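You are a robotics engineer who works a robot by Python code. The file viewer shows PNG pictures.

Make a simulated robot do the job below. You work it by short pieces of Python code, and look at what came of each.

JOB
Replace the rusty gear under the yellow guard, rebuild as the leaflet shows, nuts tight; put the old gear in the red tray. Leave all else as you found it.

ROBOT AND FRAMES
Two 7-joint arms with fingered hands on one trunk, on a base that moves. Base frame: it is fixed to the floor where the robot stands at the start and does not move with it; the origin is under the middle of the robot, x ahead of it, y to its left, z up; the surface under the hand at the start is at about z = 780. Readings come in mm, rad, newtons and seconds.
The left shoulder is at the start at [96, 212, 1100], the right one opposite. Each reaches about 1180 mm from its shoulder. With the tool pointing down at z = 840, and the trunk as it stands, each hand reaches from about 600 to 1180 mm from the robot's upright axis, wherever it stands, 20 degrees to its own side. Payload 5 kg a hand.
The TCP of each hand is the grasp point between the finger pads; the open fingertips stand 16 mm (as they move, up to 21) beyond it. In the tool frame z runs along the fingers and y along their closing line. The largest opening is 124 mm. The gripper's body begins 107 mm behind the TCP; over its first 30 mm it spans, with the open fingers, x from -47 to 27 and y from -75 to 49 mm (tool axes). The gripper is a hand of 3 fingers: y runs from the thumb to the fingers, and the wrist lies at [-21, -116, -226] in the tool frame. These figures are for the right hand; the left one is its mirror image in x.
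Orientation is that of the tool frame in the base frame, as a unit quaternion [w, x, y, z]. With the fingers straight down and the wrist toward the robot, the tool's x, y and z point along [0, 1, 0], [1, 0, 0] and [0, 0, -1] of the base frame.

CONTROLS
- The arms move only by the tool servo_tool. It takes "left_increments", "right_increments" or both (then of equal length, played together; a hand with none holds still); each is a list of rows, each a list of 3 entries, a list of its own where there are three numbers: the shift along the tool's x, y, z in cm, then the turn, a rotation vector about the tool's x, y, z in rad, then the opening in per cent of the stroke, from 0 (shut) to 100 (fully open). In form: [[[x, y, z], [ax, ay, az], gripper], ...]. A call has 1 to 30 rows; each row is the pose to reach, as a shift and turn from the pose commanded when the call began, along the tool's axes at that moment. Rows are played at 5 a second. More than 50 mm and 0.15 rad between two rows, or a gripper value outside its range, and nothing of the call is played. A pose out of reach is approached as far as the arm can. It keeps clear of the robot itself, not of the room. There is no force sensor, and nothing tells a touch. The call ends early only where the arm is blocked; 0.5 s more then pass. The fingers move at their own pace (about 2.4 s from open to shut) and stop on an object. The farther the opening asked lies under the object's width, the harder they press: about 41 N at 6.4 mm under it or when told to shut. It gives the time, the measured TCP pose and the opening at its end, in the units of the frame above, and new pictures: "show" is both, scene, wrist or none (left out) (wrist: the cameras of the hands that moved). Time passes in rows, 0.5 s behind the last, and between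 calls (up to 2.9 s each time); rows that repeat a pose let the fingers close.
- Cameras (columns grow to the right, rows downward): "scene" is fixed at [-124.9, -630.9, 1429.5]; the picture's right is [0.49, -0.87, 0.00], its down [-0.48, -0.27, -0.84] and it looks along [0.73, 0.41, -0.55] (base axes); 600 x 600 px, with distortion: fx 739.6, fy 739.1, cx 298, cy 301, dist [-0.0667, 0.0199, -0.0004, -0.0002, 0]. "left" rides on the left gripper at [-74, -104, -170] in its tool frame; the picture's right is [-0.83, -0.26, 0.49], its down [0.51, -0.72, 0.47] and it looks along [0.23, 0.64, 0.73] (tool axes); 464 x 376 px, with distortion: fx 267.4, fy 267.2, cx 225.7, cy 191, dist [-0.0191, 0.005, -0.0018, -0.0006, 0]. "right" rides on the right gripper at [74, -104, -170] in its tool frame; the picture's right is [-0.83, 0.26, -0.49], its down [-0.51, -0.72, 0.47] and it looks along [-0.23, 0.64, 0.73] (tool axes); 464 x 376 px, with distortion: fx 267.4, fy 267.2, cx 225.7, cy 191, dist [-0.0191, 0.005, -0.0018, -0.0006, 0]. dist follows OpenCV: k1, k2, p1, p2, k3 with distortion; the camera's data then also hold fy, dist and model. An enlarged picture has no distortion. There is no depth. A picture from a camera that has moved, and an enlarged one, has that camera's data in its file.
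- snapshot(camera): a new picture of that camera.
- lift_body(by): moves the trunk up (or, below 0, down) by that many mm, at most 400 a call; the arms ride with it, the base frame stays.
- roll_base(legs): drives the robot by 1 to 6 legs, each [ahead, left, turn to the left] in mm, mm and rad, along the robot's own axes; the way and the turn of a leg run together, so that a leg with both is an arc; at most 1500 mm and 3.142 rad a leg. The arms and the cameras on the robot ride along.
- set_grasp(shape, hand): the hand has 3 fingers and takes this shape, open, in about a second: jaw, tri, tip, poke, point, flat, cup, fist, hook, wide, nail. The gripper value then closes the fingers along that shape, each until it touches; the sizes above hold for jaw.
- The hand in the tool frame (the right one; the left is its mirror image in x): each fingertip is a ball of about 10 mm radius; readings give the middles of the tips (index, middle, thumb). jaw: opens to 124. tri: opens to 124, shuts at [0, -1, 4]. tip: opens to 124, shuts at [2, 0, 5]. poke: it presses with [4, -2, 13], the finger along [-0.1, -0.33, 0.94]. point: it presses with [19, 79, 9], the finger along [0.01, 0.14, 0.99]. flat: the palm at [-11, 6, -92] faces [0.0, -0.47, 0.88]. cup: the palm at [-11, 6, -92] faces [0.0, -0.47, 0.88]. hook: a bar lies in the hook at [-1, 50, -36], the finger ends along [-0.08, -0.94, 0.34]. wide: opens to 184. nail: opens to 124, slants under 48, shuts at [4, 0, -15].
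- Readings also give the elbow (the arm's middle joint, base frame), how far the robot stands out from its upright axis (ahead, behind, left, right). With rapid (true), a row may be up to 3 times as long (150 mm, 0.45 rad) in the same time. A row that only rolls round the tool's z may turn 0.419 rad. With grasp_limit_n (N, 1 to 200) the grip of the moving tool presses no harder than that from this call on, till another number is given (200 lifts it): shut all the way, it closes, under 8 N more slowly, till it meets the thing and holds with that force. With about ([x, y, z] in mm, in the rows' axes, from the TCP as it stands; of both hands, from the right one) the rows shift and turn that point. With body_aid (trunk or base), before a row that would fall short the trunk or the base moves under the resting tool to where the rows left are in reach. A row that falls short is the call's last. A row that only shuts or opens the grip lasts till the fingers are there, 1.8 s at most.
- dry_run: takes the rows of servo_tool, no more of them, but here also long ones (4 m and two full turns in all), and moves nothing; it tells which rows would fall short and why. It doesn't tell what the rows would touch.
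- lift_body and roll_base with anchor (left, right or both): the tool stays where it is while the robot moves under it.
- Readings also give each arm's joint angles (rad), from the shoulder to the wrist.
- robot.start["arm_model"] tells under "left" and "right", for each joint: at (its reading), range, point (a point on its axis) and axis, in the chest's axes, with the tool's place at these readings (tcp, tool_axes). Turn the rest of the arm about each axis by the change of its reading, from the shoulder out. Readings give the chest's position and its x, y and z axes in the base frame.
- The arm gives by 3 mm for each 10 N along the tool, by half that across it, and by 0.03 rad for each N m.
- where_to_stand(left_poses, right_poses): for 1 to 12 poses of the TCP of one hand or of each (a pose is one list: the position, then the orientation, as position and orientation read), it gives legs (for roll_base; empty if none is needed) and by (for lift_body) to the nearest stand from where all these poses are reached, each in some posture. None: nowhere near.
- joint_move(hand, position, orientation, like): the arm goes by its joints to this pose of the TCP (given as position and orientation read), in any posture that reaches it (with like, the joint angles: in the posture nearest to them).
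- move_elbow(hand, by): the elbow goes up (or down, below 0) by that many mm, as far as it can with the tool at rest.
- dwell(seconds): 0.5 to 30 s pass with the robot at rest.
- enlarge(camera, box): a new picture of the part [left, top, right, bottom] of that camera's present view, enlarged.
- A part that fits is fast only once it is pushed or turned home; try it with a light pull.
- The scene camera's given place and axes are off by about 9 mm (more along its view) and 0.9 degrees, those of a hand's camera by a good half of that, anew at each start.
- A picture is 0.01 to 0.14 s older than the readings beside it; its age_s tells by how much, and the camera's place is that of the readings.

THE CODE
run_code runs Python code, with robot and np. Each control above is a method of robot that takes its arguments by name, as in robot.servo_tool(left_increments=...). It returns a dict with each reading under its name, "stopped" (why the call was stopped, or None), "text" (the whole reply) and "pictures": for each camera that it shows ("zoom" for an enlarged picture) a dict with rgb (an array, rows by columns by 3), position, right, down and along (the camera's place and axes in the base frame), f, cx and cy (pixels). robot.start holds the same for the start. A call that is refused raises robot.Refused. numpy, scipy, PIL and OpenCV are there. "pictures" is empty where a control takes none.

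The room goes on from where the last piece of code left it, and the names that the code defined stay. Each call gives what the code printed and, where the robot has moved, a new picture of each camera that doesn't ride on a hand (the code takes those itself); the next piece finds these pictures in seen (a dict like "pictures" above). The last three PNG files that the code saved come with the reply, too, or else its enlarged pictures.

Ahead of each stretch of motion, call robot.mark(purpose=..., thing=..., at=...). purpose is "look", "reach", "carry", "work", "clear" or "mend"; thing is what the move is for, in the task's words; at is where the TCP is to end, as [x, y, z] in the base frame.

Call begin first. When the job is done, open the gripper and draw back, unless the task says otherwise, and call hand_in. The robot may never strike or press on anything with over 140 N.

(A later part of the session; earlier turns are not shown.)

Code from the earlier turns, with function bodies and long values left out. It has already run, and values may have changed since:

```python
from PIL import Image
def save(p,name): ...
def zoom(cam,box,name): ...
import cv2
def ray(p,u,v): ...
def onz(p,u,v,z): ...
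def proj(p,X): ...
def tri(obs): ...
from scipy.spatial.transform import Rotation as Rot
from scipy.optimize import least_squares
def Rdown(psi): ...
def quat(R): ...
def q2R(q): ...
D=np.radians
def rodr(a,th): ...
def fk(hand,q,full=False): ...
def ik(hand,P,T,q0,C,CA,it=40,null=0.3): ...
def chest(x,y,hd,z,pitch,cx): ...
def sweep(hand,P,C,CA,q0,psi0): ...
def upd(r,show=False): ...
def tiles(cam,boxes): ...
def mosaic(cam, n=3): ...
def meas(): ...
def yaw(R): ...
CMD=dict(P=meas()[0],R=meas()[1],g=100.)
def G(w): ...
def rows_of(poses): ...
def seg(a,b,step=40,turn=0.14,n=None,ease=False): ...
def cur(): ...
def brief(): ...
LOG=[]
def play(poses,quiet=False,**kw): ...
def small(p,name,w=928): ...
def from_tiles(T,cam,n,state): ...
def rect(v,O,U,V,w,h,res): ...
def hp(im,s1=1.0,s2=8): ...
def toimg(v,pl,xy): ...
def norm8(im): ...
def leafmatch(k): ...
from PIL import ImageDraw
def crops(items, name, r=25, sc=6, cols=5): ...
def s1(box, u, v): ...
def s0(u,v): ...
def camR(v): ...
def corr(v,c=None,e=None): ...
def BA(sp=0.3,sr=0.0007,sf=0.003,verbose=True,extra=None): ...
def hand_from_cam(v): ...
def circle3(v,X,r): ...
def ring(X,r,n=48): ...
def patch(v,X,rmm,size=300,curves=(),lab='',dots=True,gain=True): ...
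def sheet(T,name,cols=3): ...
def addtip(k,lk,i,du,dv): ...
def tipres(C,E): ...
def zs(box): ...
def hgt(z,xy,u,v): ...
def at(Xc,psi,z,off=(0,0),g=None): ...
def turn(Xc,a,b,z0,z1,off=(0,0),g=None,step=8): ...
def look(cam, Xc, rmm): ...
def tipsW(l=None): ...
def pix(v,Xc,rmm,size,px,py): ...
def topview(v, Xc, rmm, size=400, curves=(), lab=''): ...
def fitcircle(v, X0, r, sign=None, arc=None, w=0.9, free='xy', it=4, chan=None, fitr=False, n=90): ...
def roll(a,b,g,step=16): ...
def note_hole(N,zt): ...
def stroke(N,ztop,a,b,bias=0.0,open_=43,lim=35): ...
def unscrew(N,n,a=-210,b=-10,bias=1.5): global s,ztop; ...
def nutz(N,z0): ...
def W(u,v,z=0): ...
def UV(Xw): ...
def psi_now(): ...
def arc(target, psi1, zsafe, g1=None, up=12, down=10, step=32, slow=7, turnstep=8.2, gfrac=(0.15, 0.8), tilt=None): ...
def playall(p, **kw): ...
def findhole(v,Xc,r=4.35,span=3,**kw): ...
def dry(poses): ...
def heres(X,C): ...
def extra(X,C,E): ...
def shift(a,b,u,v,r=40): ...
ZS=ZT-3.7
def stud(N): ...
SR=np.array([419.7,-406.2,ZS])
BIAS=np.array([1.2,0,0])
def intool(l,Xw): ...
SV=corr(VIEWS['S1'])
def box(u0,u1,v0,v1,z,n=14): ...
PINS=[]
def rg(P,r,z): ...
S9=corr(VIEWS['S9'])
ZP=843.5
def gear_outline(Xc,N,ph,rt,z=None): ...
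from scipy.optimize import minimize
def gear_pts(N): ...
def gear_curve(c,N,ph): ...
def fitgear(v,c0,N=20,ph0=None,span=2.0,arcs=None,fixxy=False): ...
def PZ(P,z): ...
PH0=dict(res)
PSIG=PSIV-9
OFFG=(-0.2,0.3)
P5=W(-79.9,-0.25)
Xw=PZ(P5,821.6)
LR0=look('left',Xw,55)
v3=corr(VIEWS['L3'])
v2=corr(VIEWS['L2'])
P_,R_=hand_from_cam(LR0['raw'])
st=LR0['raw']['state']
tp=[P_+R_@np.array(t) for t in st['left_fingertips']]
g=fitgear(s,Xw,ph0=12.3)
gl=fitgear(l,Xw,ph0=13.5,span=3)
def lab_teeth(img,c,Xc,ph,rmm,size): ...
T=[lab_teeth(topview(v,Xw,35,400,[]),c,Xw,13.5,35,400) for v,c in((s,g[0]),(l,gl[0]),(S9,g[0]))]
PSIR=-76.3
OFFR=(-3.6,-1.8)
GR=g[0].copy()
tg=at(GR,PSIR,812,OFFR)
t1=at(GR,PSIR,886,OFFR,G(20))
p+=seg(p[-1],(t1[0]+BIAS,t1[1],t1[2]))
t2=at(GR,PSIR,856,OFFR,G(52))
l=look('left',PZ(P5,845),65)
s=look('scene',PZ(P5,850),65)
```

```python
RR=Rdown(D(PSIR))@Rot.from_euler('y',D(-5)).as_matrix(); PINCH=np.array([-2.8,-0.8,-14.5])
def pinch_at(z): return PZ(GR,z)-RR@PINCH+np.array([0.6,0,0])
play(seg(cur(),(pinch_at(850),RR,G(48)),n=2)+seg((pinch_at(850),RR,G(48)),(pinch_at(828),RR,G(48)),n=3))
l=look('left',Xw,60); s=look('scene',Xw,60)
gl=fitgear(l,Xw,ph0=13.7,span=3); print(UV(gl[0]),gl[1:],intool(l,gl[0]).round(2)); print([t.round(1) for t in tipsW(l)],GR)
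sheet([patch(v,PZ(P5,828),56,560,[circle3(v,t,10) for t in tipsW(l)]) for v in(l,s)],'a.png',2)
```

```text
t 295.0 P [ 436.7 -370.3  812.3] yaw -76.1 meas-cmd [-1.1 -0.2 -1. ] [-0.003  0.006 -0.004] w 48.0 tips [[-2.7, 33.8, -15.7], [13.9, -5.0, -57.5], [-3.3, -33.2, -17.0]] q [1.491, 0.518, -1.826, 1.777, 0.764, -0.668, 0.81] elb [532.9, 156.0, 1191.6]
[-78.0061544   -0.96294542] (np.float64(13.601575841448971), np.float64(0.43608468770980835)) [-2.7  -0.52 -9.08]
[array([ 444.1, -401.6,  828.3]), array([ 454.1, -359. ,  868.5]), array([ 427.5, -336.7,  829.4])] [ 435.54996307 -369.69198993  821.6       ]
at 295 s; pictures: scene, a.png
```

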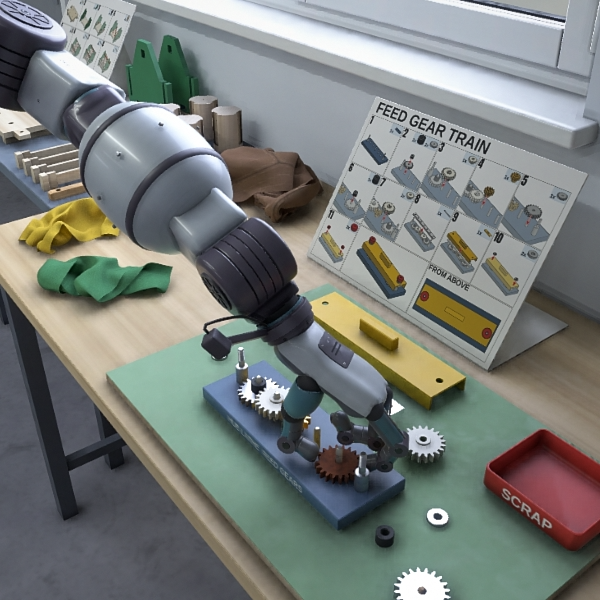

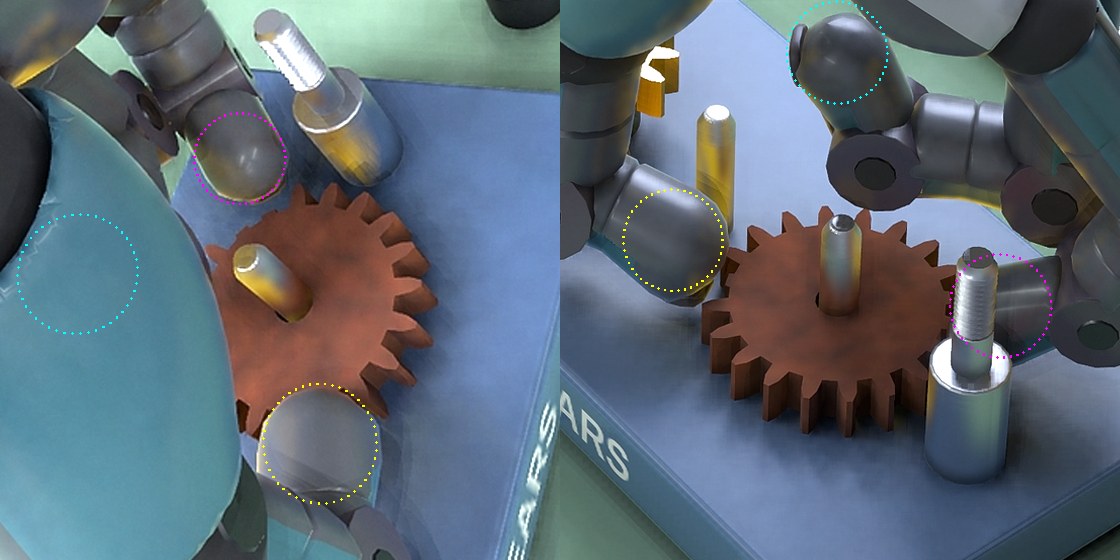

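```python
P=CMD['P'].copy(); P[2]-=9.3
P2=P+[0,0,9]
play(seg(cur(),(P,RR,CMD['g']),n=2)+[(P,RR,0)]*2,grasp_limit_n=8)
LR1=look('left',Xw,60); s1_=look('scene',Xw,60)
robot.mark(purpose='carry',thing='rusty gear, to the red tray',at=[535.,-597.,795.])
play(seg(cur(),(P2,RR,0),n=3))
l=look('left',Xw,60); s=look('scene',Xw,60)
sheet([patch(v,PZ(P5,826),52,450,[proj(v,gear_curve(GR,20,13.7))]) for v in(LR1,s1_,l,s)],'a.png',2)
```

```text
t 296.6 P [ 436.  -369.9  805.8] yaw -76.1 meas-cmd [-1.8  0.2  1.8] [-0.002  0.    -0.004] w 43.2 tips [[-3.9, 31.1, -15.1], [12.9, -5.4, -59.5], [-3.4, -32.1, -16.6]] q [1.482, 0.515, -1.826, 1.765, 0.764, -0.663, 0.806] elb [531.8, 157.3, 1188.9]
t 297.7 P [ 438.3 -369.7  813.3] yaw -76.1 meas-cmd [0.5 0.4 0.3] [ 0.     0.001 -0.004] w 40.4 tips [[-3.6, 29.6, -14.4], [13.4, -2.8, -70.8], [-2.2, -30.7, -16.2]] q [1.489, 0.518, -1.822, 1.775, 0.773, -0.672, 0.803] elb [533.9, 160.7, 1195.9]
at 298 s; pictures: scene, a.png
```

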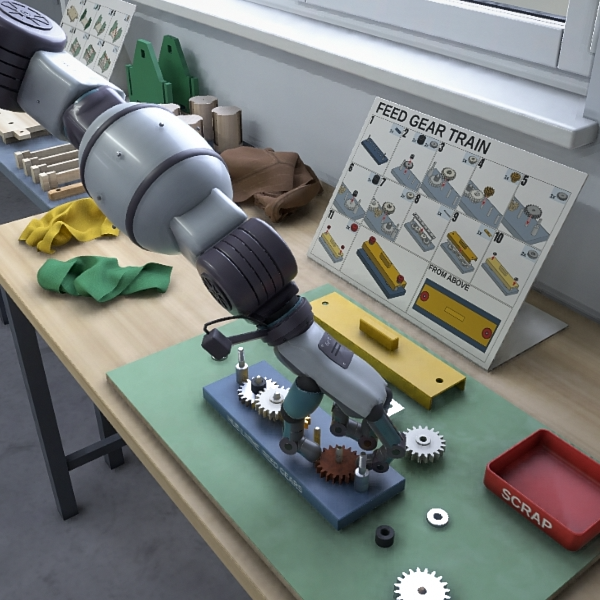

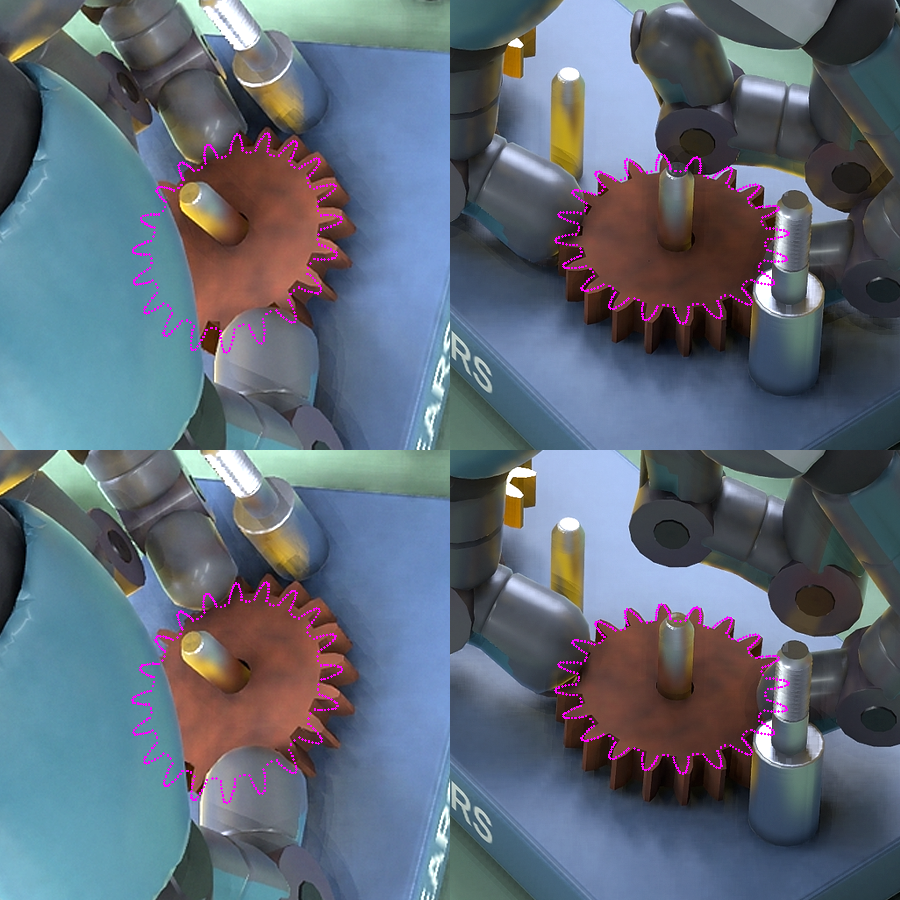

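```python
CH=np.mean([st['chest position'] for c,st in LOG[-12:]],0); print(CH,np.std([st['chest position'] for c,st in LOG[-12:]],0))
CHA=np.mean([st['chest axes'] for c,st in LOG[-12:]],0).T
for c,st in LOG[-16:]:
    Pf,Tf=fk('left',st['left_joint angles']); print(st['clock'],'cmd',c[0].round(1),'fk-cmd',(CH+CHA@Pf-c[0]).round(1),'read-cmd',(np.array(st['left_position'])-c[0]).round(1),st['left_gripper_width'])
for v in(s1_,s):
    g_=fitgear(v,Xw,ph0=13.7); print(UV(g_[0]),g_[1:])
tp=tipsW(l)
sheet([patch(s1_,PZ(tp[2],820),22,450),patch(s,PZ(tp[2],820),22,450),patch(LR1,PZ(tp[0],820),22,450),patch(l,PZ(tp[0],820),22,450)],'a.png',2)
```

```text
[ -39.6          -8.41666667 1349.64166667] [0.61237244 0.42393658 1.20655041]
267.5 cmd [ 452.4 -333.5  870.8] fk-cmd [-0.1  1.2  0.7] read-cmd [-0.9  0.  -0.8] 44.4
270.0 cmd [ 524.1 -439.4  814. ] fk-cmd [-0.4  0.4  1.6] read-cmd [-0.7  0.1 -0.1] 44.4
271.4 cmd [ 524.1 -439.4  814. ] fk-cmd [-1.5  0.2  1.9] read-cmd [-0.8  0.2  0.3] 64.3
274.1 cmd [ 435.5 -369.7  840. ] fk-cmd [-1.7  0.4 -2.1] read-cmd [-1.   0.3 -0.4] 29.2
275.6 cmd [ 435.5 -369.7  837.2] fk-cmd [-2.3  0.5 -1.6] read-cmd [-1.8 -0.3  1.4] 16.7
277.1 cmd [ 435.5 -369.7  864.2] fk-cmd [-1.4  0.5 -2.6] read-cmd [-0.3  0.4 -1.8] 12.6
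280.2 cmd [ 378.  -451.5  808.6] fk-cmd [-0.1 -0.7  2. ] read-cmd [-1.3 -0.5  0.4] 11.3
281.9 cmd [ 378.  -451.5  808.6] fk-cmd [-0.8  0.  -0.2] read-cmd [-1.1 -0.5 -0.3] 31.5
285.0 cmd [ 436.3 -370.2  829. ] fk-cmd [-0.6  0.9  0.1] read-cmd [-1.2 -1.   0.3] 66.6
286.6 cmd [ 436.3 -370.2  826.4] fk-cmd [ 0.6 -0.9  3.6] read-cmd [-0.3 -1.   2.6] 39.2
288.5 cmd [ 436.3 -370.2  864.4] fk-cmd [-2.5 -0.   0.1] read-cmd [-2.  -0.1 -1.2] 3.9
290.4 cmd [ 440.7 -370.6  886. ] fk-cmd [-1.3  0.3 -1.7] read-cmd [-0.6  0.2 -0.6] 20.0
293.7 cmd [ 440.7 -370.6  856. ] fk-cmd [-0.8  0.  -0.5] read-cmd [ 1.  -0.2 -0.4] 52.3
295.0 cmd [ 437.8 -370.1  813.3] fk-cmd [-1.4  0.4 -1.3] read-cmd [-1.1 -0.2 -1. ] 48.0
296.6 cmd [ 437.8 -370.1  804. ] fk-cmd [-0.5  0.7  1.4] read-cmd [-1.8  0.2  1.8] 43.2
297.7 cmd [ 437.8 -370.1  813. ] fk-cmd [-1.   0.8 -1.1] read-cmd [0.5 0.4 0.3] 40.4
[-79.91323181   0.06560942] (np.float64(13.711650910498049), np.float64(0.6086230874061584))
[-79.22188138   0.39455534] (np.float64(13.603070637369377), np.float64(0.4778812527656555))
at 298 s; pictures: a.png
```

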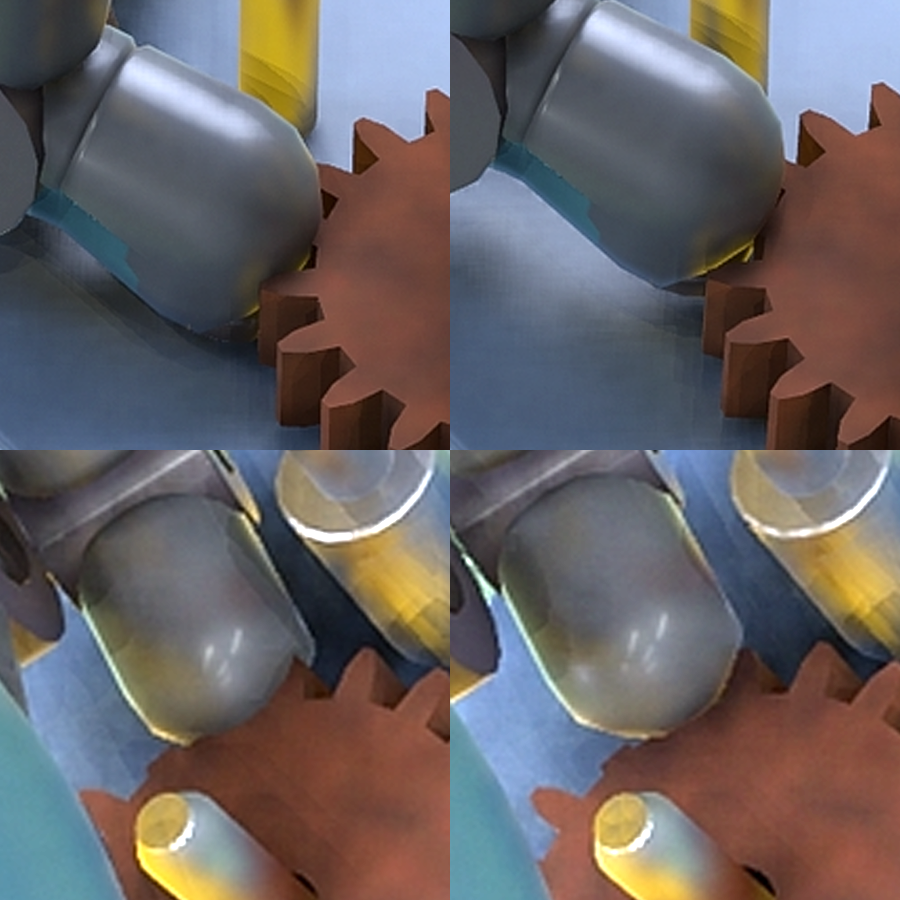

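```python
robot.mark(purpose='mend',thing='rusty gear: firmer pinch',at=[float(x) for x in CMD['P']-[0,0,10]])
P0=CMD['P'].copy(); P=P0+[-0.3,-0.3,-10.0]
play([(P0,RR,G(48))]+seg((P0,RR,G(48)),(P,RR,G(48)),n=2)+[(P,RR,0)]*4,grasp_limit_n=25)
LR1=look('left',Xw,60); s1_=look('scene',Xw,60); tp=tipsW(LR1); print([t.round(1) for t in tp])
g_=fitgear(s1_,Xw,ph0=13.7); print(UV(g_[0]),g_[1:])
sheet([patch(LR1,PZ(P5,826),52,450),patch(s1_,PZ(P5,826),52,450),patch(s1_,PZ(tp[2],820),22,450),patch(LR1,PZ(tp[0],820),22,450)],'a.png',2)
```

```text
t 300.6 P [ 438.3 -369.5  805.5] yaw -76.1 meas-cmd [0.8 0.9 2.5] [ 0.002  0.003 -0.004] w 40.6 tips [[-3.4, 29.4, -17.0], [12.8, -3.4, -66.0], [-2.6, -30.7, -17.6]] q [1.494, 0.511, -1.838, 1.763, 0.77, -0.66, 0.81] elb [531.0, 154.3, 1192.4]
[array([ 443.2, -398.3,  822.2]), array([ 455. , -361.8,  869.9]), array([ 429.6, -339.7,  823.1])]
[-80.01534025  -0.20104568] (np.float64(14.072694483661838), np.float64(0.6303327679634094))
at 301 s; pictures: scene, a.png
```

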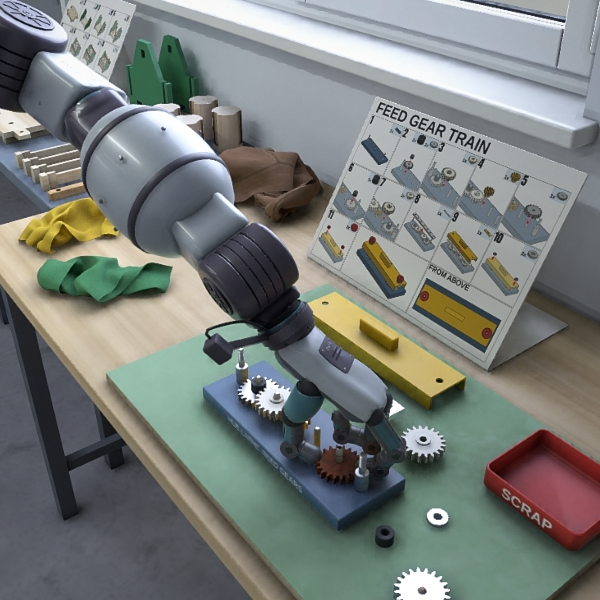

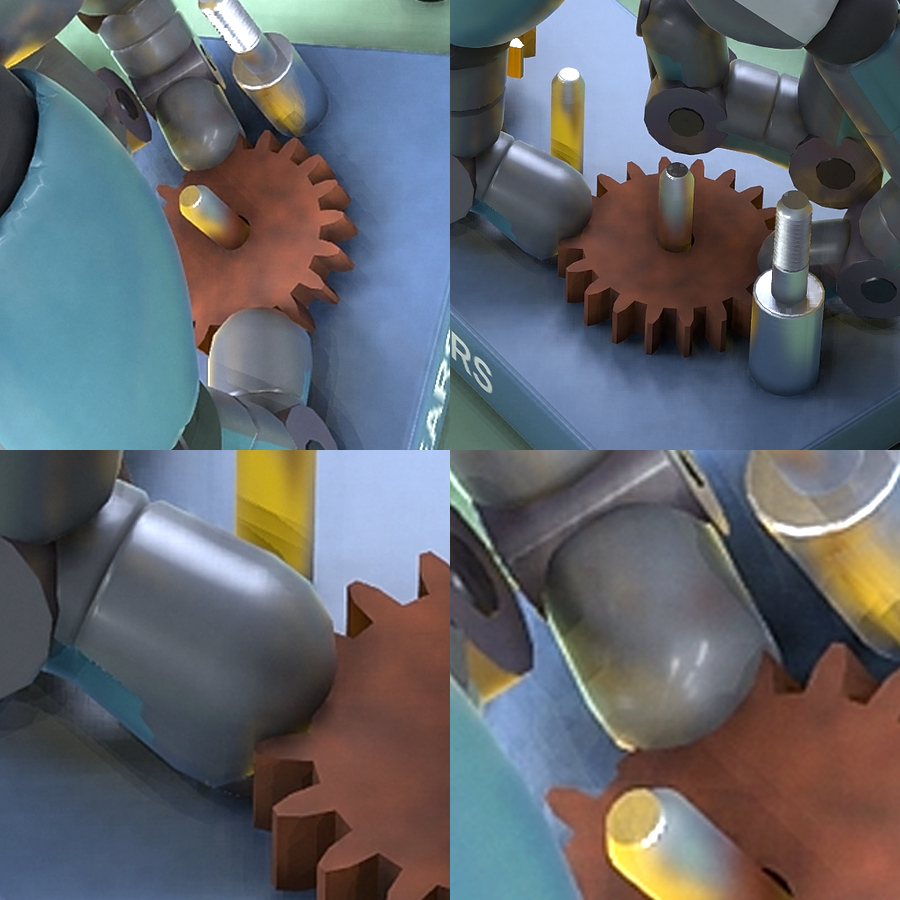

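```python
robot.mark(purpose='carry',thing='rusty gear, to the red tray',at=[535.,-597.,795.])
P2=CMD['P']+[0,0,9]
play(seg(cur(),(P2,RR,0),n=6))
l=look('left',Xw,60); s=look('scene',Xw,60); tp=tipsW(l); print([t.round(1) for t in tp])
sheet([patch(v,PZ(P5,826),52,450,[proj(v,gear_curve(g_[0],20,14.0))]) for v in(l,s)],'a.png',2)
```

```text
t 302.1 P [ 436.5 -369.7  810. ] yaw -76.2 meas-cmd [-1.   0.7 -2. ] [ 0.     0.001 -0.002] w 39.2 tips [[-4.3, 28.6, -14.1], [13.4, -3.3, -70.9], [-2.0, -30.8, -16.5]] q [1.497, 0.515, -1.833, 1.773, 0.771, -0.667, 0.812] elb [534.9, 154.9, 1192.7]
[array([ 442.1, -397.9,  824.8]), array([ 456.3, -361.6,  879.9]), array([ 430.2, -339.7,  827.1])]
at 302 s; pictures: scene, a.png
```

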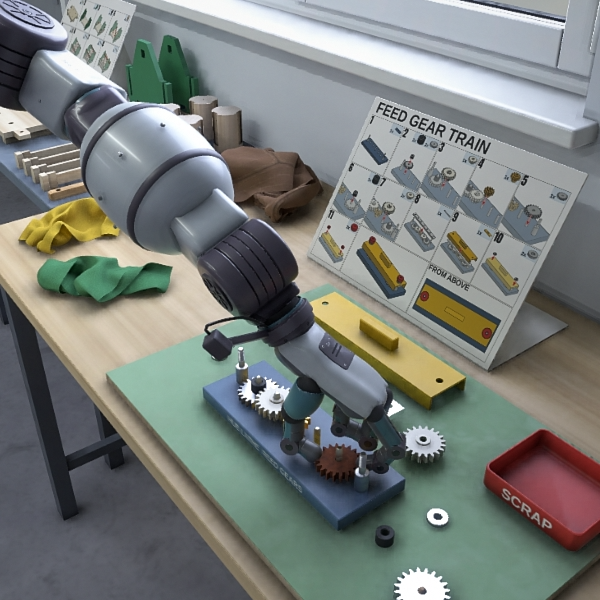

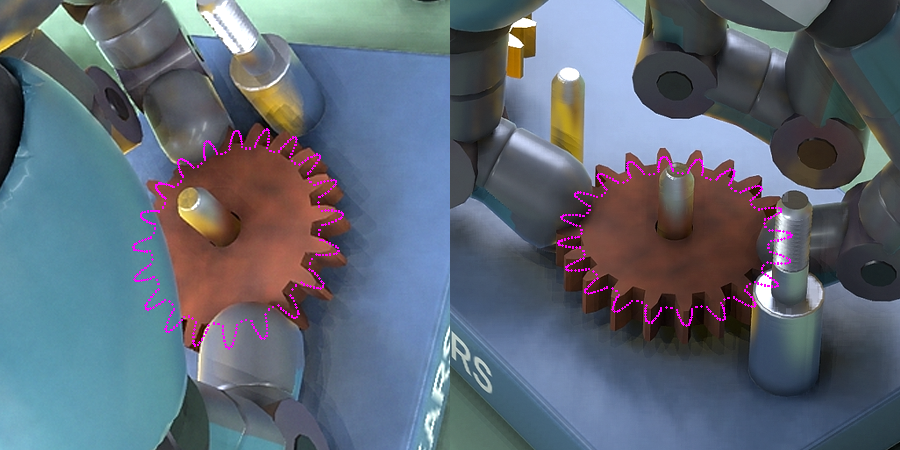

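```python
def gear3(l,s,c0,ph0,span=2.5):
    c=np.array(c0,float)
    for _ in range(2):
        a=fitgear(l,c,ph0=ph0,span=span); b=fitgear(s,c,ph0=ph0,span=span); c,e=tri([(l,*proj(l,a[0])[0]),(s,*proj(s,b[0])[0])]); span=1
    return c,a,b
b=fitgear(s,PZ(P5,824.9),ph0=14); print(UV(b[0]),b[1:])
d=0.9*np.array([0.49,-0.87,0])
P1=CMD['P']+d+[0,0,2]; P2=P1+[0,0,12]
play(seg(cur(),(P1,RR,0),n=1)+seg((P1,RR,0),(P2,RR,0),n=6))
l=look('left',Xw+[0,0,15],60); s=look('scene',Xw+[0,0,15],60); tp=tipsW(l); print([t.round(1) for t in tp])
sheet([patch(v,PZ(P5,836),52,450,[proj(v,gear_curve(PZ(P5,839),20,14.0))]) for v in(l,s)],'a.png',2)
```

```text
[-79.48455369  -0.59289588] (np.float64(13.64392965551745), np.float64(0.44176724553108215))
t 303.8 P [ 436.7 -371.3  823.7] yaw -76.2 meas-cmd [-1.3 -0.1 -2.3] [ 0.     0.001 -0.002] w 38.3 tips [[-4.3, 28.6, -14.1], [13.4, -3.3, -70.9], [-2.0, -30.8, -16.5]] q [1.511, 0.522, -1.824, 1.792, 0.787, -0.681, 0.808] elb [535.4, 157.7, 1195.7]
[array([ 441.6, -398.3,  837.9]), array([ 455.7, -362. ,  893.1]), array([ 429.7, -340. ,  840.2])]
at 304 s; pictures: scene, a.png
```

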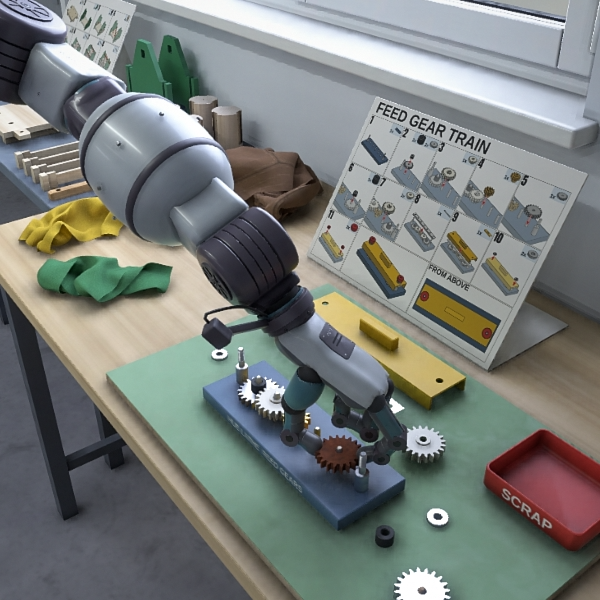

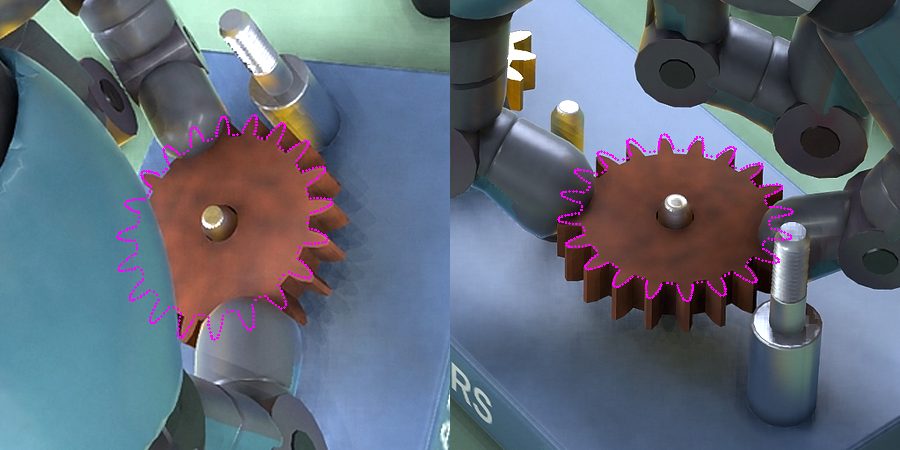

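```python
P1=CMD['P']+[0,0,18]; P2=P1+[0,0,26]
play(seg(cur(),(P1,RR,0),n=8)+seg((P1,RR,0),(P2,RR,0),n=4))
Xg=PZ(P5,884); l=look('left',Xg,70); s=look('scene',Xg,75); tp=tipsW(l); print([t.round(1) for t in tp])
sheet([patch(v,Xg,75,520,[proj(v,gear_curve(Xg,20,14.0))]) for v in(l,s)],'a.png',2)
# tray rim, by two views
zr=None
for z_ in(815,820,824,828):
    print(z_,UV(onz(v3,2*494,2*432,z_)).round(1),UV(onz(v2,1408,1165,z_)).round(1),'|',UV(onz(v3,2*601,2*444,z_)).round(1),UV(onz(v2,1580,1418,z_)).round(1),'|',UV(onz(v3,2*527,2*316,z_)).round(1),UV(onz(v2,1663,1025,z_)).round(1))
Image.fromarray(np.hstack([topview(v,W(-250,183,824),90,400,[box(-315,-185,130,235,824)]) for v in(v3,SV,v2)])).save('b.png')
```

```text
t 306.8 P [ 437.5 -371.5  868.7] yaw -76.2 meas-cmd [-0.5 -0.3 -1.3] [ 0.     0.001 -0.002] w 38.3 tips [[-4.3, 28.6, -14.1], [13.4, -3.3, -70.9], [-4.5, -30.4, -16.0]] q [1.574, 0.538, -1.812, 1.847, 0.85, -0.723, 0.805] elb [544.5, 163.2, 1228.4]
[array([ 442.2, -399.2,  883.5]), array([ 456.4, -362.9,  938.6]), array([ 427.9, -342. ,  885.5])]
815 [-186.5  230.3] [-189.4  233. ] | [-188.6  126.4] [-189.6  128.5] | [-318.3  236.4] [-311.   233.5]
820 [-184.7  227. ] [-189.4  231.8] | [-186.7  124.5] [-189.7  128.2] | [-314.8  233. ] [-310.   232.3]
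824 [-183.2  224.4] [-189.5  230.9] | [-185.2  122.9] [-189.7  128.1] | [-312.1  230.4] [-309.1  231.4]
828 [-181.7  221.8] [-189.5  229.9] | [-183.7  121.3] [-189.8  127.9] | [-309.3  227.7] [-308.3  230.5]
at 307 s; pictures: scene, a.png, b.png
```

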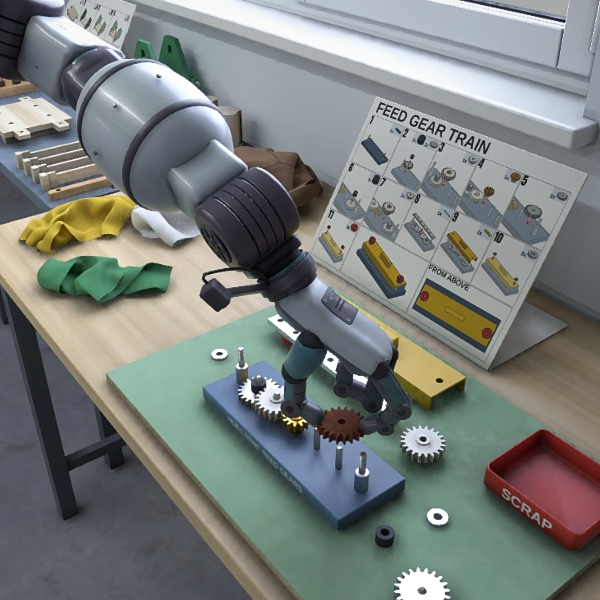

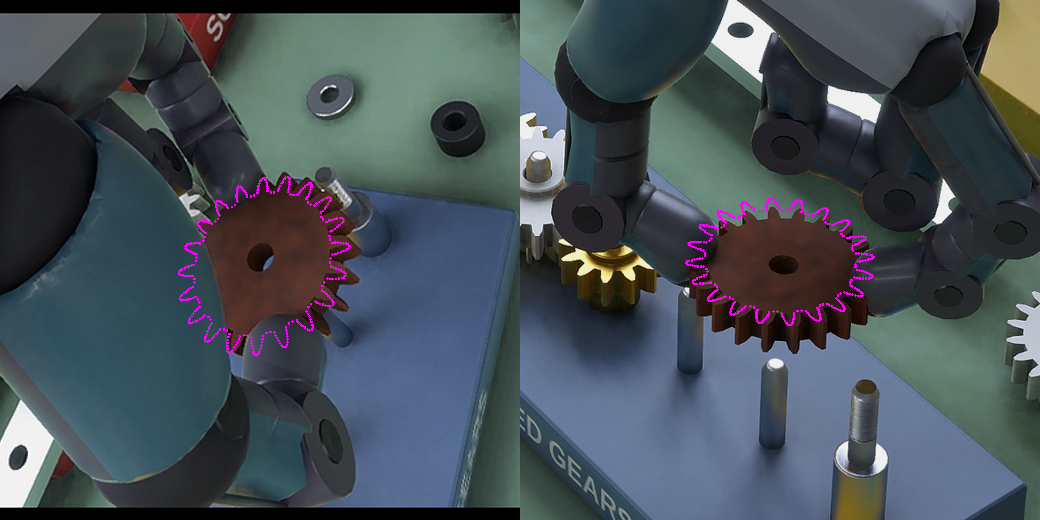

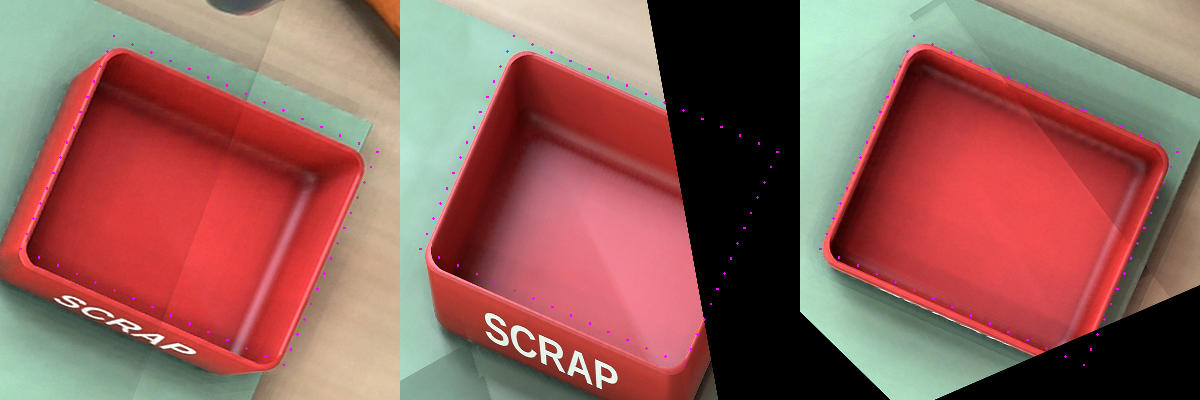

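```python
RT=Rdown(D(PSIR))@Rot.from_euler('x',D(8)).as_matrix()@Rot.from_euler('y',D(-5)).as_matrix()
GT=np.array([-3,-1,-14.5]); dirR=np.array([np.cos(D(PSIR)),np.sin(D(PSIR)),0])
XT=W(-250,179)-6*dirR
def tray_at(z): return PZ(XT,z)-RT@GT+[0.8,0,0]
def flight(P1,R1,g1,zs_=None,**kw):
    # like arc, for leaning poses
    R0=CMD['R']; P0=CMD['P'].copy(); p=arc(P1,psi_now(),zs_ if zs_ else max(P0[2],P1[2]),g1=g1,**kw)
    w=Rot.from_matrix(R0.T@R1).as_rotvec(); dist=np.linalg.norm((P1-P0)[:2]); out=[]
    for P,_,g in p:
        t=np.clip(np.linalg.norm((P-P0)[:2])/dist,0,1); out.append((P,R0@Rot.from_rotvec(w*t).as_matrix(),g))
    return out
p=flight(tray_at(842),RT,0,875,up=0,down=0,step=24); dry(p+[(tray_at(812),RT,0)])
play(p)
Xg=PZ(XT,830); l=look('left',Xg,95); s=look('scene',Xg,95); print([(UV(t).round(1),round(t[2],1)) for t in tipsW(l)])
sheet([patch(v,Xg,95,560,[proj(v,box(-314,-186,125,233,821,25)),proj(v,rg(XT,27,842))]) for v in(l,s)],'a.png',2)
```

```text
every row is in reach
t 309.9 P [ 532.4 -591.3  825.9] yaw -76.3 meas-cmd [ 0.7 -0.2 -1.4] [ 0.002  0.001 -0.   ] w 38.5 tips [[-4.3, 28.6, -14.1], [13.4, -3.3, -70.9], [-3.0, -29.8, -15.8]] q [1.536, -0.028, -1.742, 0.86, 1.478, -0.75, 0.113] elb [459.4, -89.1, 1199.5]
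[(array([-268.7,  193.1]), np.float64(836.3)), (array([-236.1,  196.5]), np.float64(895.3)), (array([-222.1,  159.2]), np.float64(846.1))]
at 310 s; pictures: scene, a.png
```

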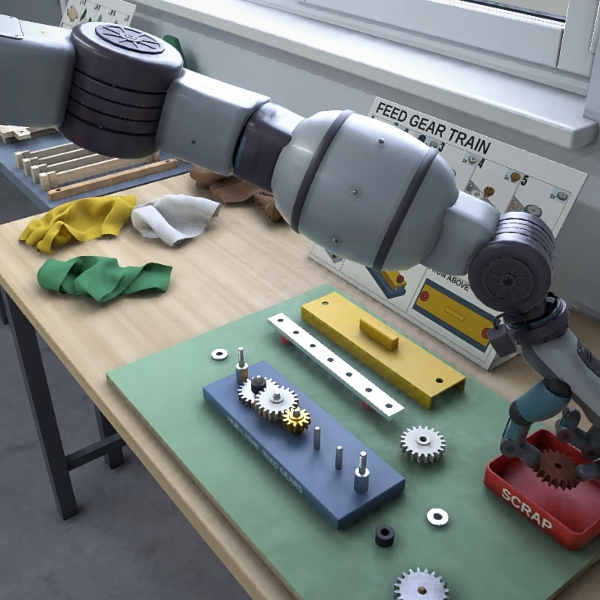

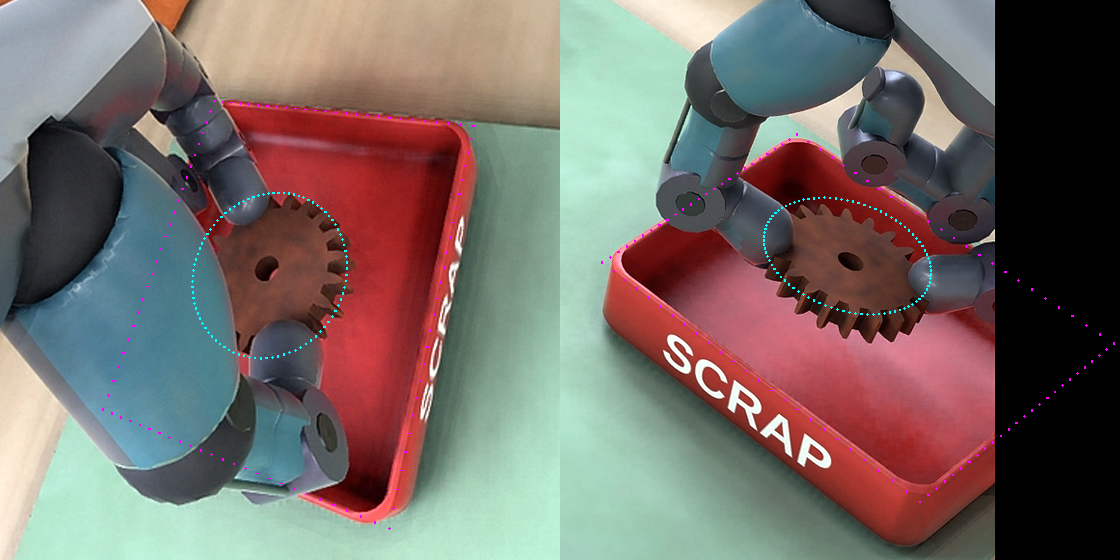

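```python
P=CMD['P']-[0,0,27.5]
play(seg(cur(),(P,RT,0),n=4))
robot.mark(purpose='clear',thing='rusty gear',at=[float(x) for x in CMD['P']+[0,0,50]])
play([(P,RT,G(51))]+[(P,RT,G(51))])
Xg=PZ(XT,810); l=look('left',Xg,95); s=look('scene',Xg,95)
sheet([patch(v,Xg,90,500,[proj(v,box(-314,-186,125,233,821,25)),proj(v,rg(XT,27,805.3))]) for v in(l,s)],'a.png',2)
```

```text
t 311.1 P [ 532.  -591.8  798.6] yaw -76.3 meas-cmd [ 0.3 -0.7 -1.2] [ 0.002  0.001 -0.   ] w 38.5 tips [[-4.3, 28.6, -14.1], [13.4, -3.3, -70.9], [-3.0, -29.8, -15.8]] q [1.461, -0.044, -1.641, 0.806, 1.386, -0.771, 0.068] elb [441.7, -91.4, 1169.7]
t 312.4 P [ 529.5 -591.4  798.8] yaw -76.2 meas-cmd [-2.2 -0.3 -1. ] [ 0.002  0.001 -0.002] w 50.8 tips [[-3.7, 34.7, -12.4], [12.8, -4.7, -58.2], [-1.6, -35.4, -13.6]] q [1.459, -0.044, -1.641, 0.806, 1.384, -0.771, 0.07] elb [445.5, -90.6, 1168.4]
at 312 s; pictures: scene, a.png
```

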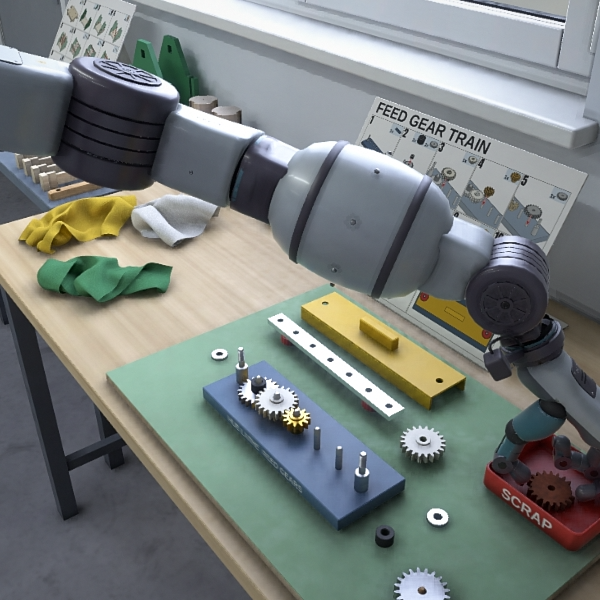

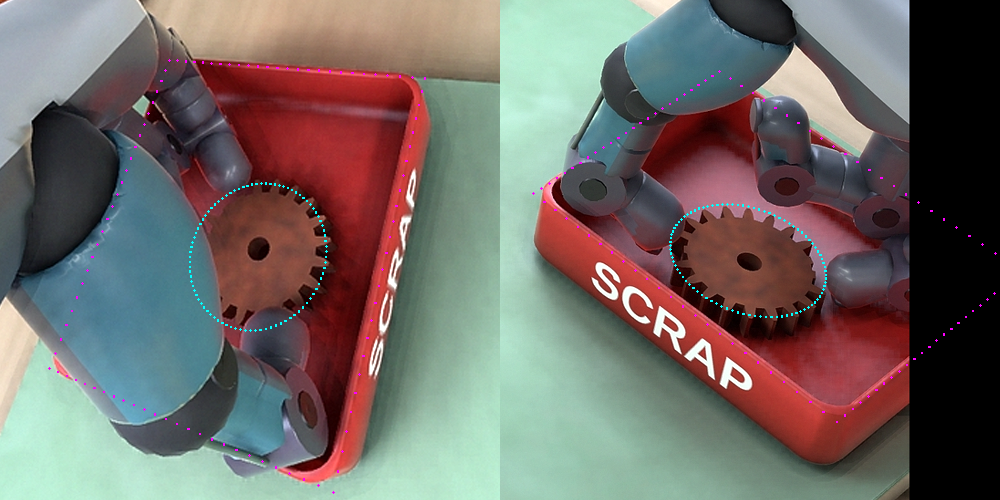

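```python
GN=W(-255.0,-40.4,809.8)
tg=at(GN,PSIG,812,OFFG)
p=seg(cur(),(CMD['P']+[0,0,40],RT,CMD['g']),n=3)
c0=cur(); CMD['P']=p[-1][0]
t1=at(GN,PSIG,858,OFFG); p+=flight(t1[0]+BIAS,t1[1],CMD['g'],862,up=0,down=0,step=32); CMD['P']=c0[0]
play(p[:3],quiet=True)
robot.mark(purpose='reach',thing='new gear',at=[float(x) for x in tg[0]])
play(p[3:],quiet=True)
upd(robot.set_grasp(shape='tri',hand='left')); CMD['g']=100.
t2=at(GN,PSIG,818,OFFG,G(70))
play(seg((CMD['P'],CMD['R'],G(70)),(t2[0]+BIAS,t2[1],t2[2]),n=5))
l=look('left',GN,55); s=look('scene',GN,55)
a=fitgear(l,GN,ph0=12.3,span=3); b=fitgear(S9,GN,ph0=12.3); c,e=tri([(l,*proj(l,a[0])[0]),(S9,*proj(S9,b[0])[0]),(v3,*proj(v3,PH0['new'][0])[0])]); print(UV(a[0]),a[1:],c,e,intool(l,a[0]).round(2))
sheet([patch(v,GN,55,500,[proj(v,gear_curve(a[0],20,a[1]))]+[circle3(v,t,10) for t in tipsW(l)]) for v in(l,s)],'a.png',2)
```

```text
t 318.1 P [ 328.9 -513.8  817.4] yaw -32.9 meas-cmd [-0.2  0.5 -0.6] [-0.007  0.001  0.003] w 70.7 tips [[-12.3, 43.9, 5.3], [12.1, 43.8, 4.7], [0.6, -46.1, 4.0]] q [1.412, 0.031, -1.789, 1.602, 0.48, -1.421, 1.702] elb [450.5, -58.3, 1142.5]
[-254.37695473  -41.13908292] (np.float64(12.242912334965402), np.float64(0.6244232058525085)) [ 327.69534337 -514.18197864  809.88497643] [0.42163936705978394, 0.520215016678195, 0.12781572532076632] [-0.35 -0.2   7.14]
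at 318 s; pictures: scene, a.png
```

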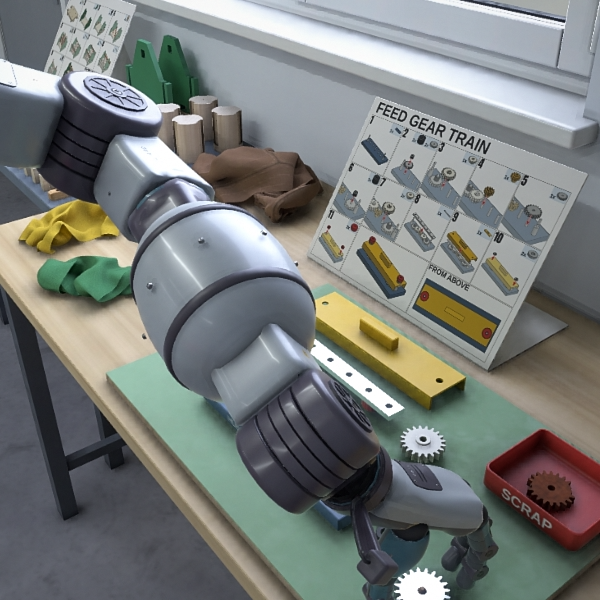

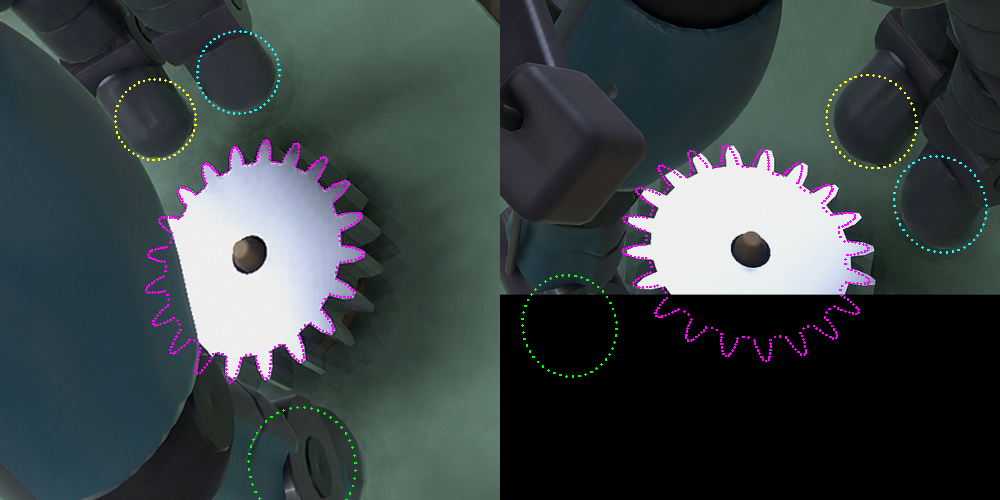

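```python
P=CMD['P'].copy(); P[2]=811.9
play(seg(cur(),(P,CMD['R'],CMD['g']),n=1)+[(P,CMD['R'],0)]*3,grasp_limit_n=22)
l=look('left',GN,55); a=fitgear(l,GN,ph0=12.3,span=3); print(a[1:],intool(l,a[0]).round(2))
tg=at(P5,PSIG,858.5,OFFG)
robot.mark(purpose='carry',thing='new gear, onto the right pin',at=[float(tg[0][0]),float(tg[0][1]),828.])
P=CMD['P']+[0,0,20]
play(seg(cur(),(P,CMD['R'],0),n=5))
l=look('left',GN+[0,0,19],55); a=fitgear(l,GN+[0,0,19.5],ph0=12.3,span=3); print(a[1:],intool(l,a[0]).round(2))
Image.fromarray(patch(l,GN+[0,0,15],55,500,[proj(l,gear_curve(a[0],20,a[1]))])).save('a.png')
```

```text
t 320.0 P [ 329.1 -513.5  811.6] yaw -32.9 meas-cmd [-0.   0.8 -0.3] [-0.007  0.001  0.003] w 44.3 tips [[-13.5, 30.0, 4.8], [11.7, 31.0, 4.8], [-0.3, -35.4, 2.8]] q [1.414, 0.028, -1.801, 1.593, 0.48, -1.41, 1.71] elb [449.7, -56.7, 1143.9]
(np.float64(10.69815667399267), np.float64(0.4320589303970337)) [-1.07 -1.1   0.04]
t 321.3 P [ 326.7 -515.1  831.7] yaw -32.9 meas-cmd [-2.4 -0.8 -0.2] [-0.007  0.001  0.003] w 43.5 tips [[-13.5, 30.0, 4.8], [13.2, 30.4, 5.0], [-0.3, -35.4, 2.8]] q [1.429, 0.035, -1.778, 1.625, 0.496, -1.44, 1.7] elb [454.8, -60.3, 1150.8]
(np.float64(10.120041520861758), np.float64(0.4087485373020172)) [-0.72  0.44  2.81]
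at 321 s; pictures: scene, a.png
```

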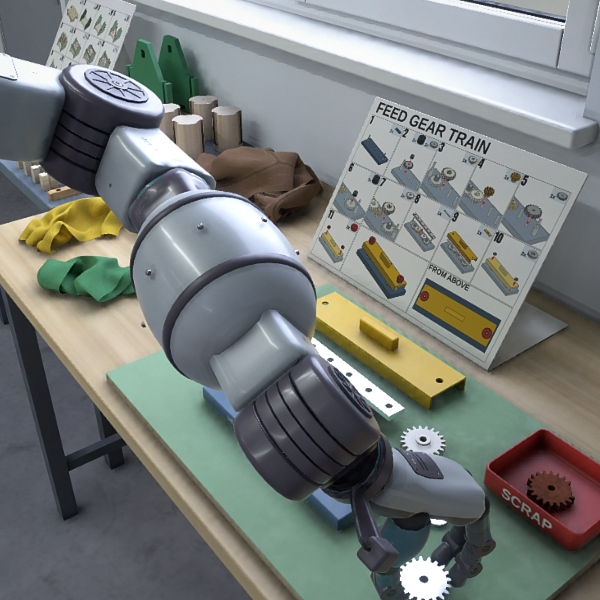

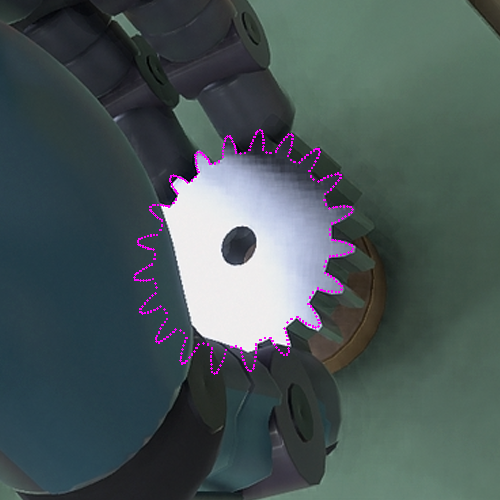

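```python
tg=at(P5,PSIG+2,860,(-0.7,-0.3))
play(arc(tg[0]+BIAS,PSIG+2,893,up=20,down=12,slow=12,step=28))
def F(u,z,v=-0.2): return W(0.25+u,v,z)
FEAT={'studR':(F(-119.05,ZS),3.0),'studL':(F(119.15,ZS),3.0),'pin1':(F(80,ZP),2.0),'pin2':(F(40,ZP),2.0),'pin3':(F(0,ZP),2.0),'pin4':(F(-40.05,ZP),2.0),'pin5':(F(-80.05,ZP),2.0)}
def inview(v,Xw,m=12):
    u,w=proj(v,Xw)[0]; H,W_=np.asarray(v['rgb']).shape[:2]; return m<u<W_-m and m<w<H-m
def register(v,names,span=1.5,verbose=True):
    obs=[]
    for n in names:
        Xf,r=FEAT[n]
        if not inview(v,Xf): continue
        best=None
        for dx in np.arange(-span,span+.01,.75):
            for dy in np.arange(-span,span+.01,.75):
                try: c,rr,q=fitcircle(v,Xf+[dx,dy,0],r,None,w=0.6,n=40,it=3)
                except Exception: continue
                if best is None or q>best[1]: best=(c,q)
        if best and best[1]>0.55: obs.append((n,Xf,proj(v,best[0])[0],best[1],(best[0]-Xf)[:2].round(1)))
    R0=camR(v); Xm=np.mean([o[1] for o in obs],0) if obs else v['position']
    def mk(x):
        Rr=cv2.Rodrigues(np.array(x[3:]))[0]; R=Rr@R0; q=dict(v); q.update(position=v['position']+x[:3],right=R[:,0],down=R[:,1],along=R[:,2]); return q
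    sp,sr=(0.8,0.002) if v['cam']!='scene' else (0.2,0.0005)
    def f(x):
        q=mk(x); return np.concatenate([(proj(q,o[1])[0]-o[2])*((o[1]-q['position'])@q['along'])/q['f']/0.15 for o in obs]+[x[:3]/sp,x[3:]/sr])
    so=least_squares(f,np.zeros(6),x_scale=[1,1,1,.002,.002,.002],loss='soft_l1',f_scale=2)
    if verbose: print(' reg',v['cam'],[(o[0],round(o[3],2),o[4].tolist()) for o in obs],'res',(so.fun[:-6]*0.15).round(2),so.x[:3].round(2))
    return mk(so.x)
def fitgear6(views,c0,ph0,N=20,hole=4.7,holez=0.0):
    p,n=gear_pts(N); t=np.linspace(0,2*np.pi,40,endpoint=False); e=np.c_[np.cos(t),np.sin(t)]
    p=np.r_[np.c_[p,0*p[:,0]],np.c_[hole*e,0*t+holez]]; n=np.r_[np.c_[n,0*n[:,0]],np.c_[-e,0*t]]
    ims=[cv2.GaussianBlur(np.log(np.asarray(v['rgb']).astype('float32')+10),(0,0),0.7) for v in views]
    def pose(x): return Rot.from_rotvec([D(x[4]),D(x[5]),0]).as_matrix()@Rot.from_euler('z',D(x[3])).as_matrix()
    def score(x,d):
        R=pose(x); P=p@R.T+x[:3]; Nn=n@R.T; tot=0
        for v,im in zip(views,ims):
            def samp(Xw):
                uv=proj(v,Xw).astype('float32'); return cv2.remap(im,uv[None,:,0],uv[None,:,1],cv2.INTER_LINEAR)[0]
            i1=samp(P-d*Nn); o1=samp(P+d*Nn); i2=samp(P-(d+.45)*Nn)
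            tot+=(np.tanh(np.linalg.norm(i1-o1,axis=1)/0.5)-0.7*np.tanh(np.linalg.norm(i1-i2,axis=1)/0.35)).mean()
        return -tot/len(views)
    best=None
    for tx,ty in[(0,0),(2,0),(-2,0),(0,2),(0,-2)]:
        x=np.r_[c0,ph0,tx,ty]
        for d in(0.6,0.3):
            so=minimize(score,x,args=(d,),method='Nelder-Mead',options=dict(initial_simplex=np.vstack([x,x+np.diag([.4,.4,.4,.7,1,1])*d/.5]),xatol=.02,fatol=1e-4,maxfev=700)); x=so.x
        if best is None or so.fun<best[0]: best=(so.fun,x)
    x=best[1]; return x,pose(x),p@pose(x).T+x[:3],-best[0]
def gearpose(c0,ph0,names=('studR','pin4','pin3'),**kw):
    l=register(look('left',c0,62),names); s=register(look('scene',c0,60),names)
    c,a,b=gear3(l,s,c0,ph0,span=3)
    x,R,pts,q=fitgear6([l,s],c,(a[1]+b[1])/2,**kw)
    print('gear uv',UV(x[:3]).round(2),'z',x[2].round(2),'phase',x[3].round(2),'tilt xy',x[4:].round(2),'q',round(q,2),'(single',a[1].round(1),b[1].round(1),')')
    sheet([patch(v,c0-[0,0,8],50,520,[proj(v,pts)]+[proj(v,ring(*FEAT[n])) for n in names]) for v in(l,s)],'a.png',2)
    return x,R
x,Rg=gearpose(PZ(P5,857.5),12.3)
```

```text
t 324.4 P [ 437.8 -369.6  859.8] yaw -30.8 meas-cmd [ 0.7  0.4 -0.2] [-0.003  0.001  0.002] w 43.5 tips [[-11.8, 30.2, 5.1], [13.2, 30.4, 5.0], [-1.1, -35.1, 2.9]] q [1.485, 0.4, -1.768, 1.904, 0.497, -1.395, 1.66] elb [527.3, 101.2, 1185.8]
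 reg left [('pin4', 0.7, [1.3, -0.4])] res [0.01 0.02] [-0.68  0.34 -0.39]
 reg scene [('studR', 0.85, [-0.2, 0.1]), ('pin4', 0.62, [0.1, -0.2]), ('pin3', 0.6, [-2.0, 0.6])] res [-0.02  0.1  -0.49  0.21  1.21 -0.71] [ 0.02 -0.02  0.01]
gear uv [-78.47   1.31] z 857.47 phase 12.34 tilt xy [-0.19  0.4 ] q 0.53 (single 12.4 12.4 )
at 324 s; pictures: scene, a.png
```

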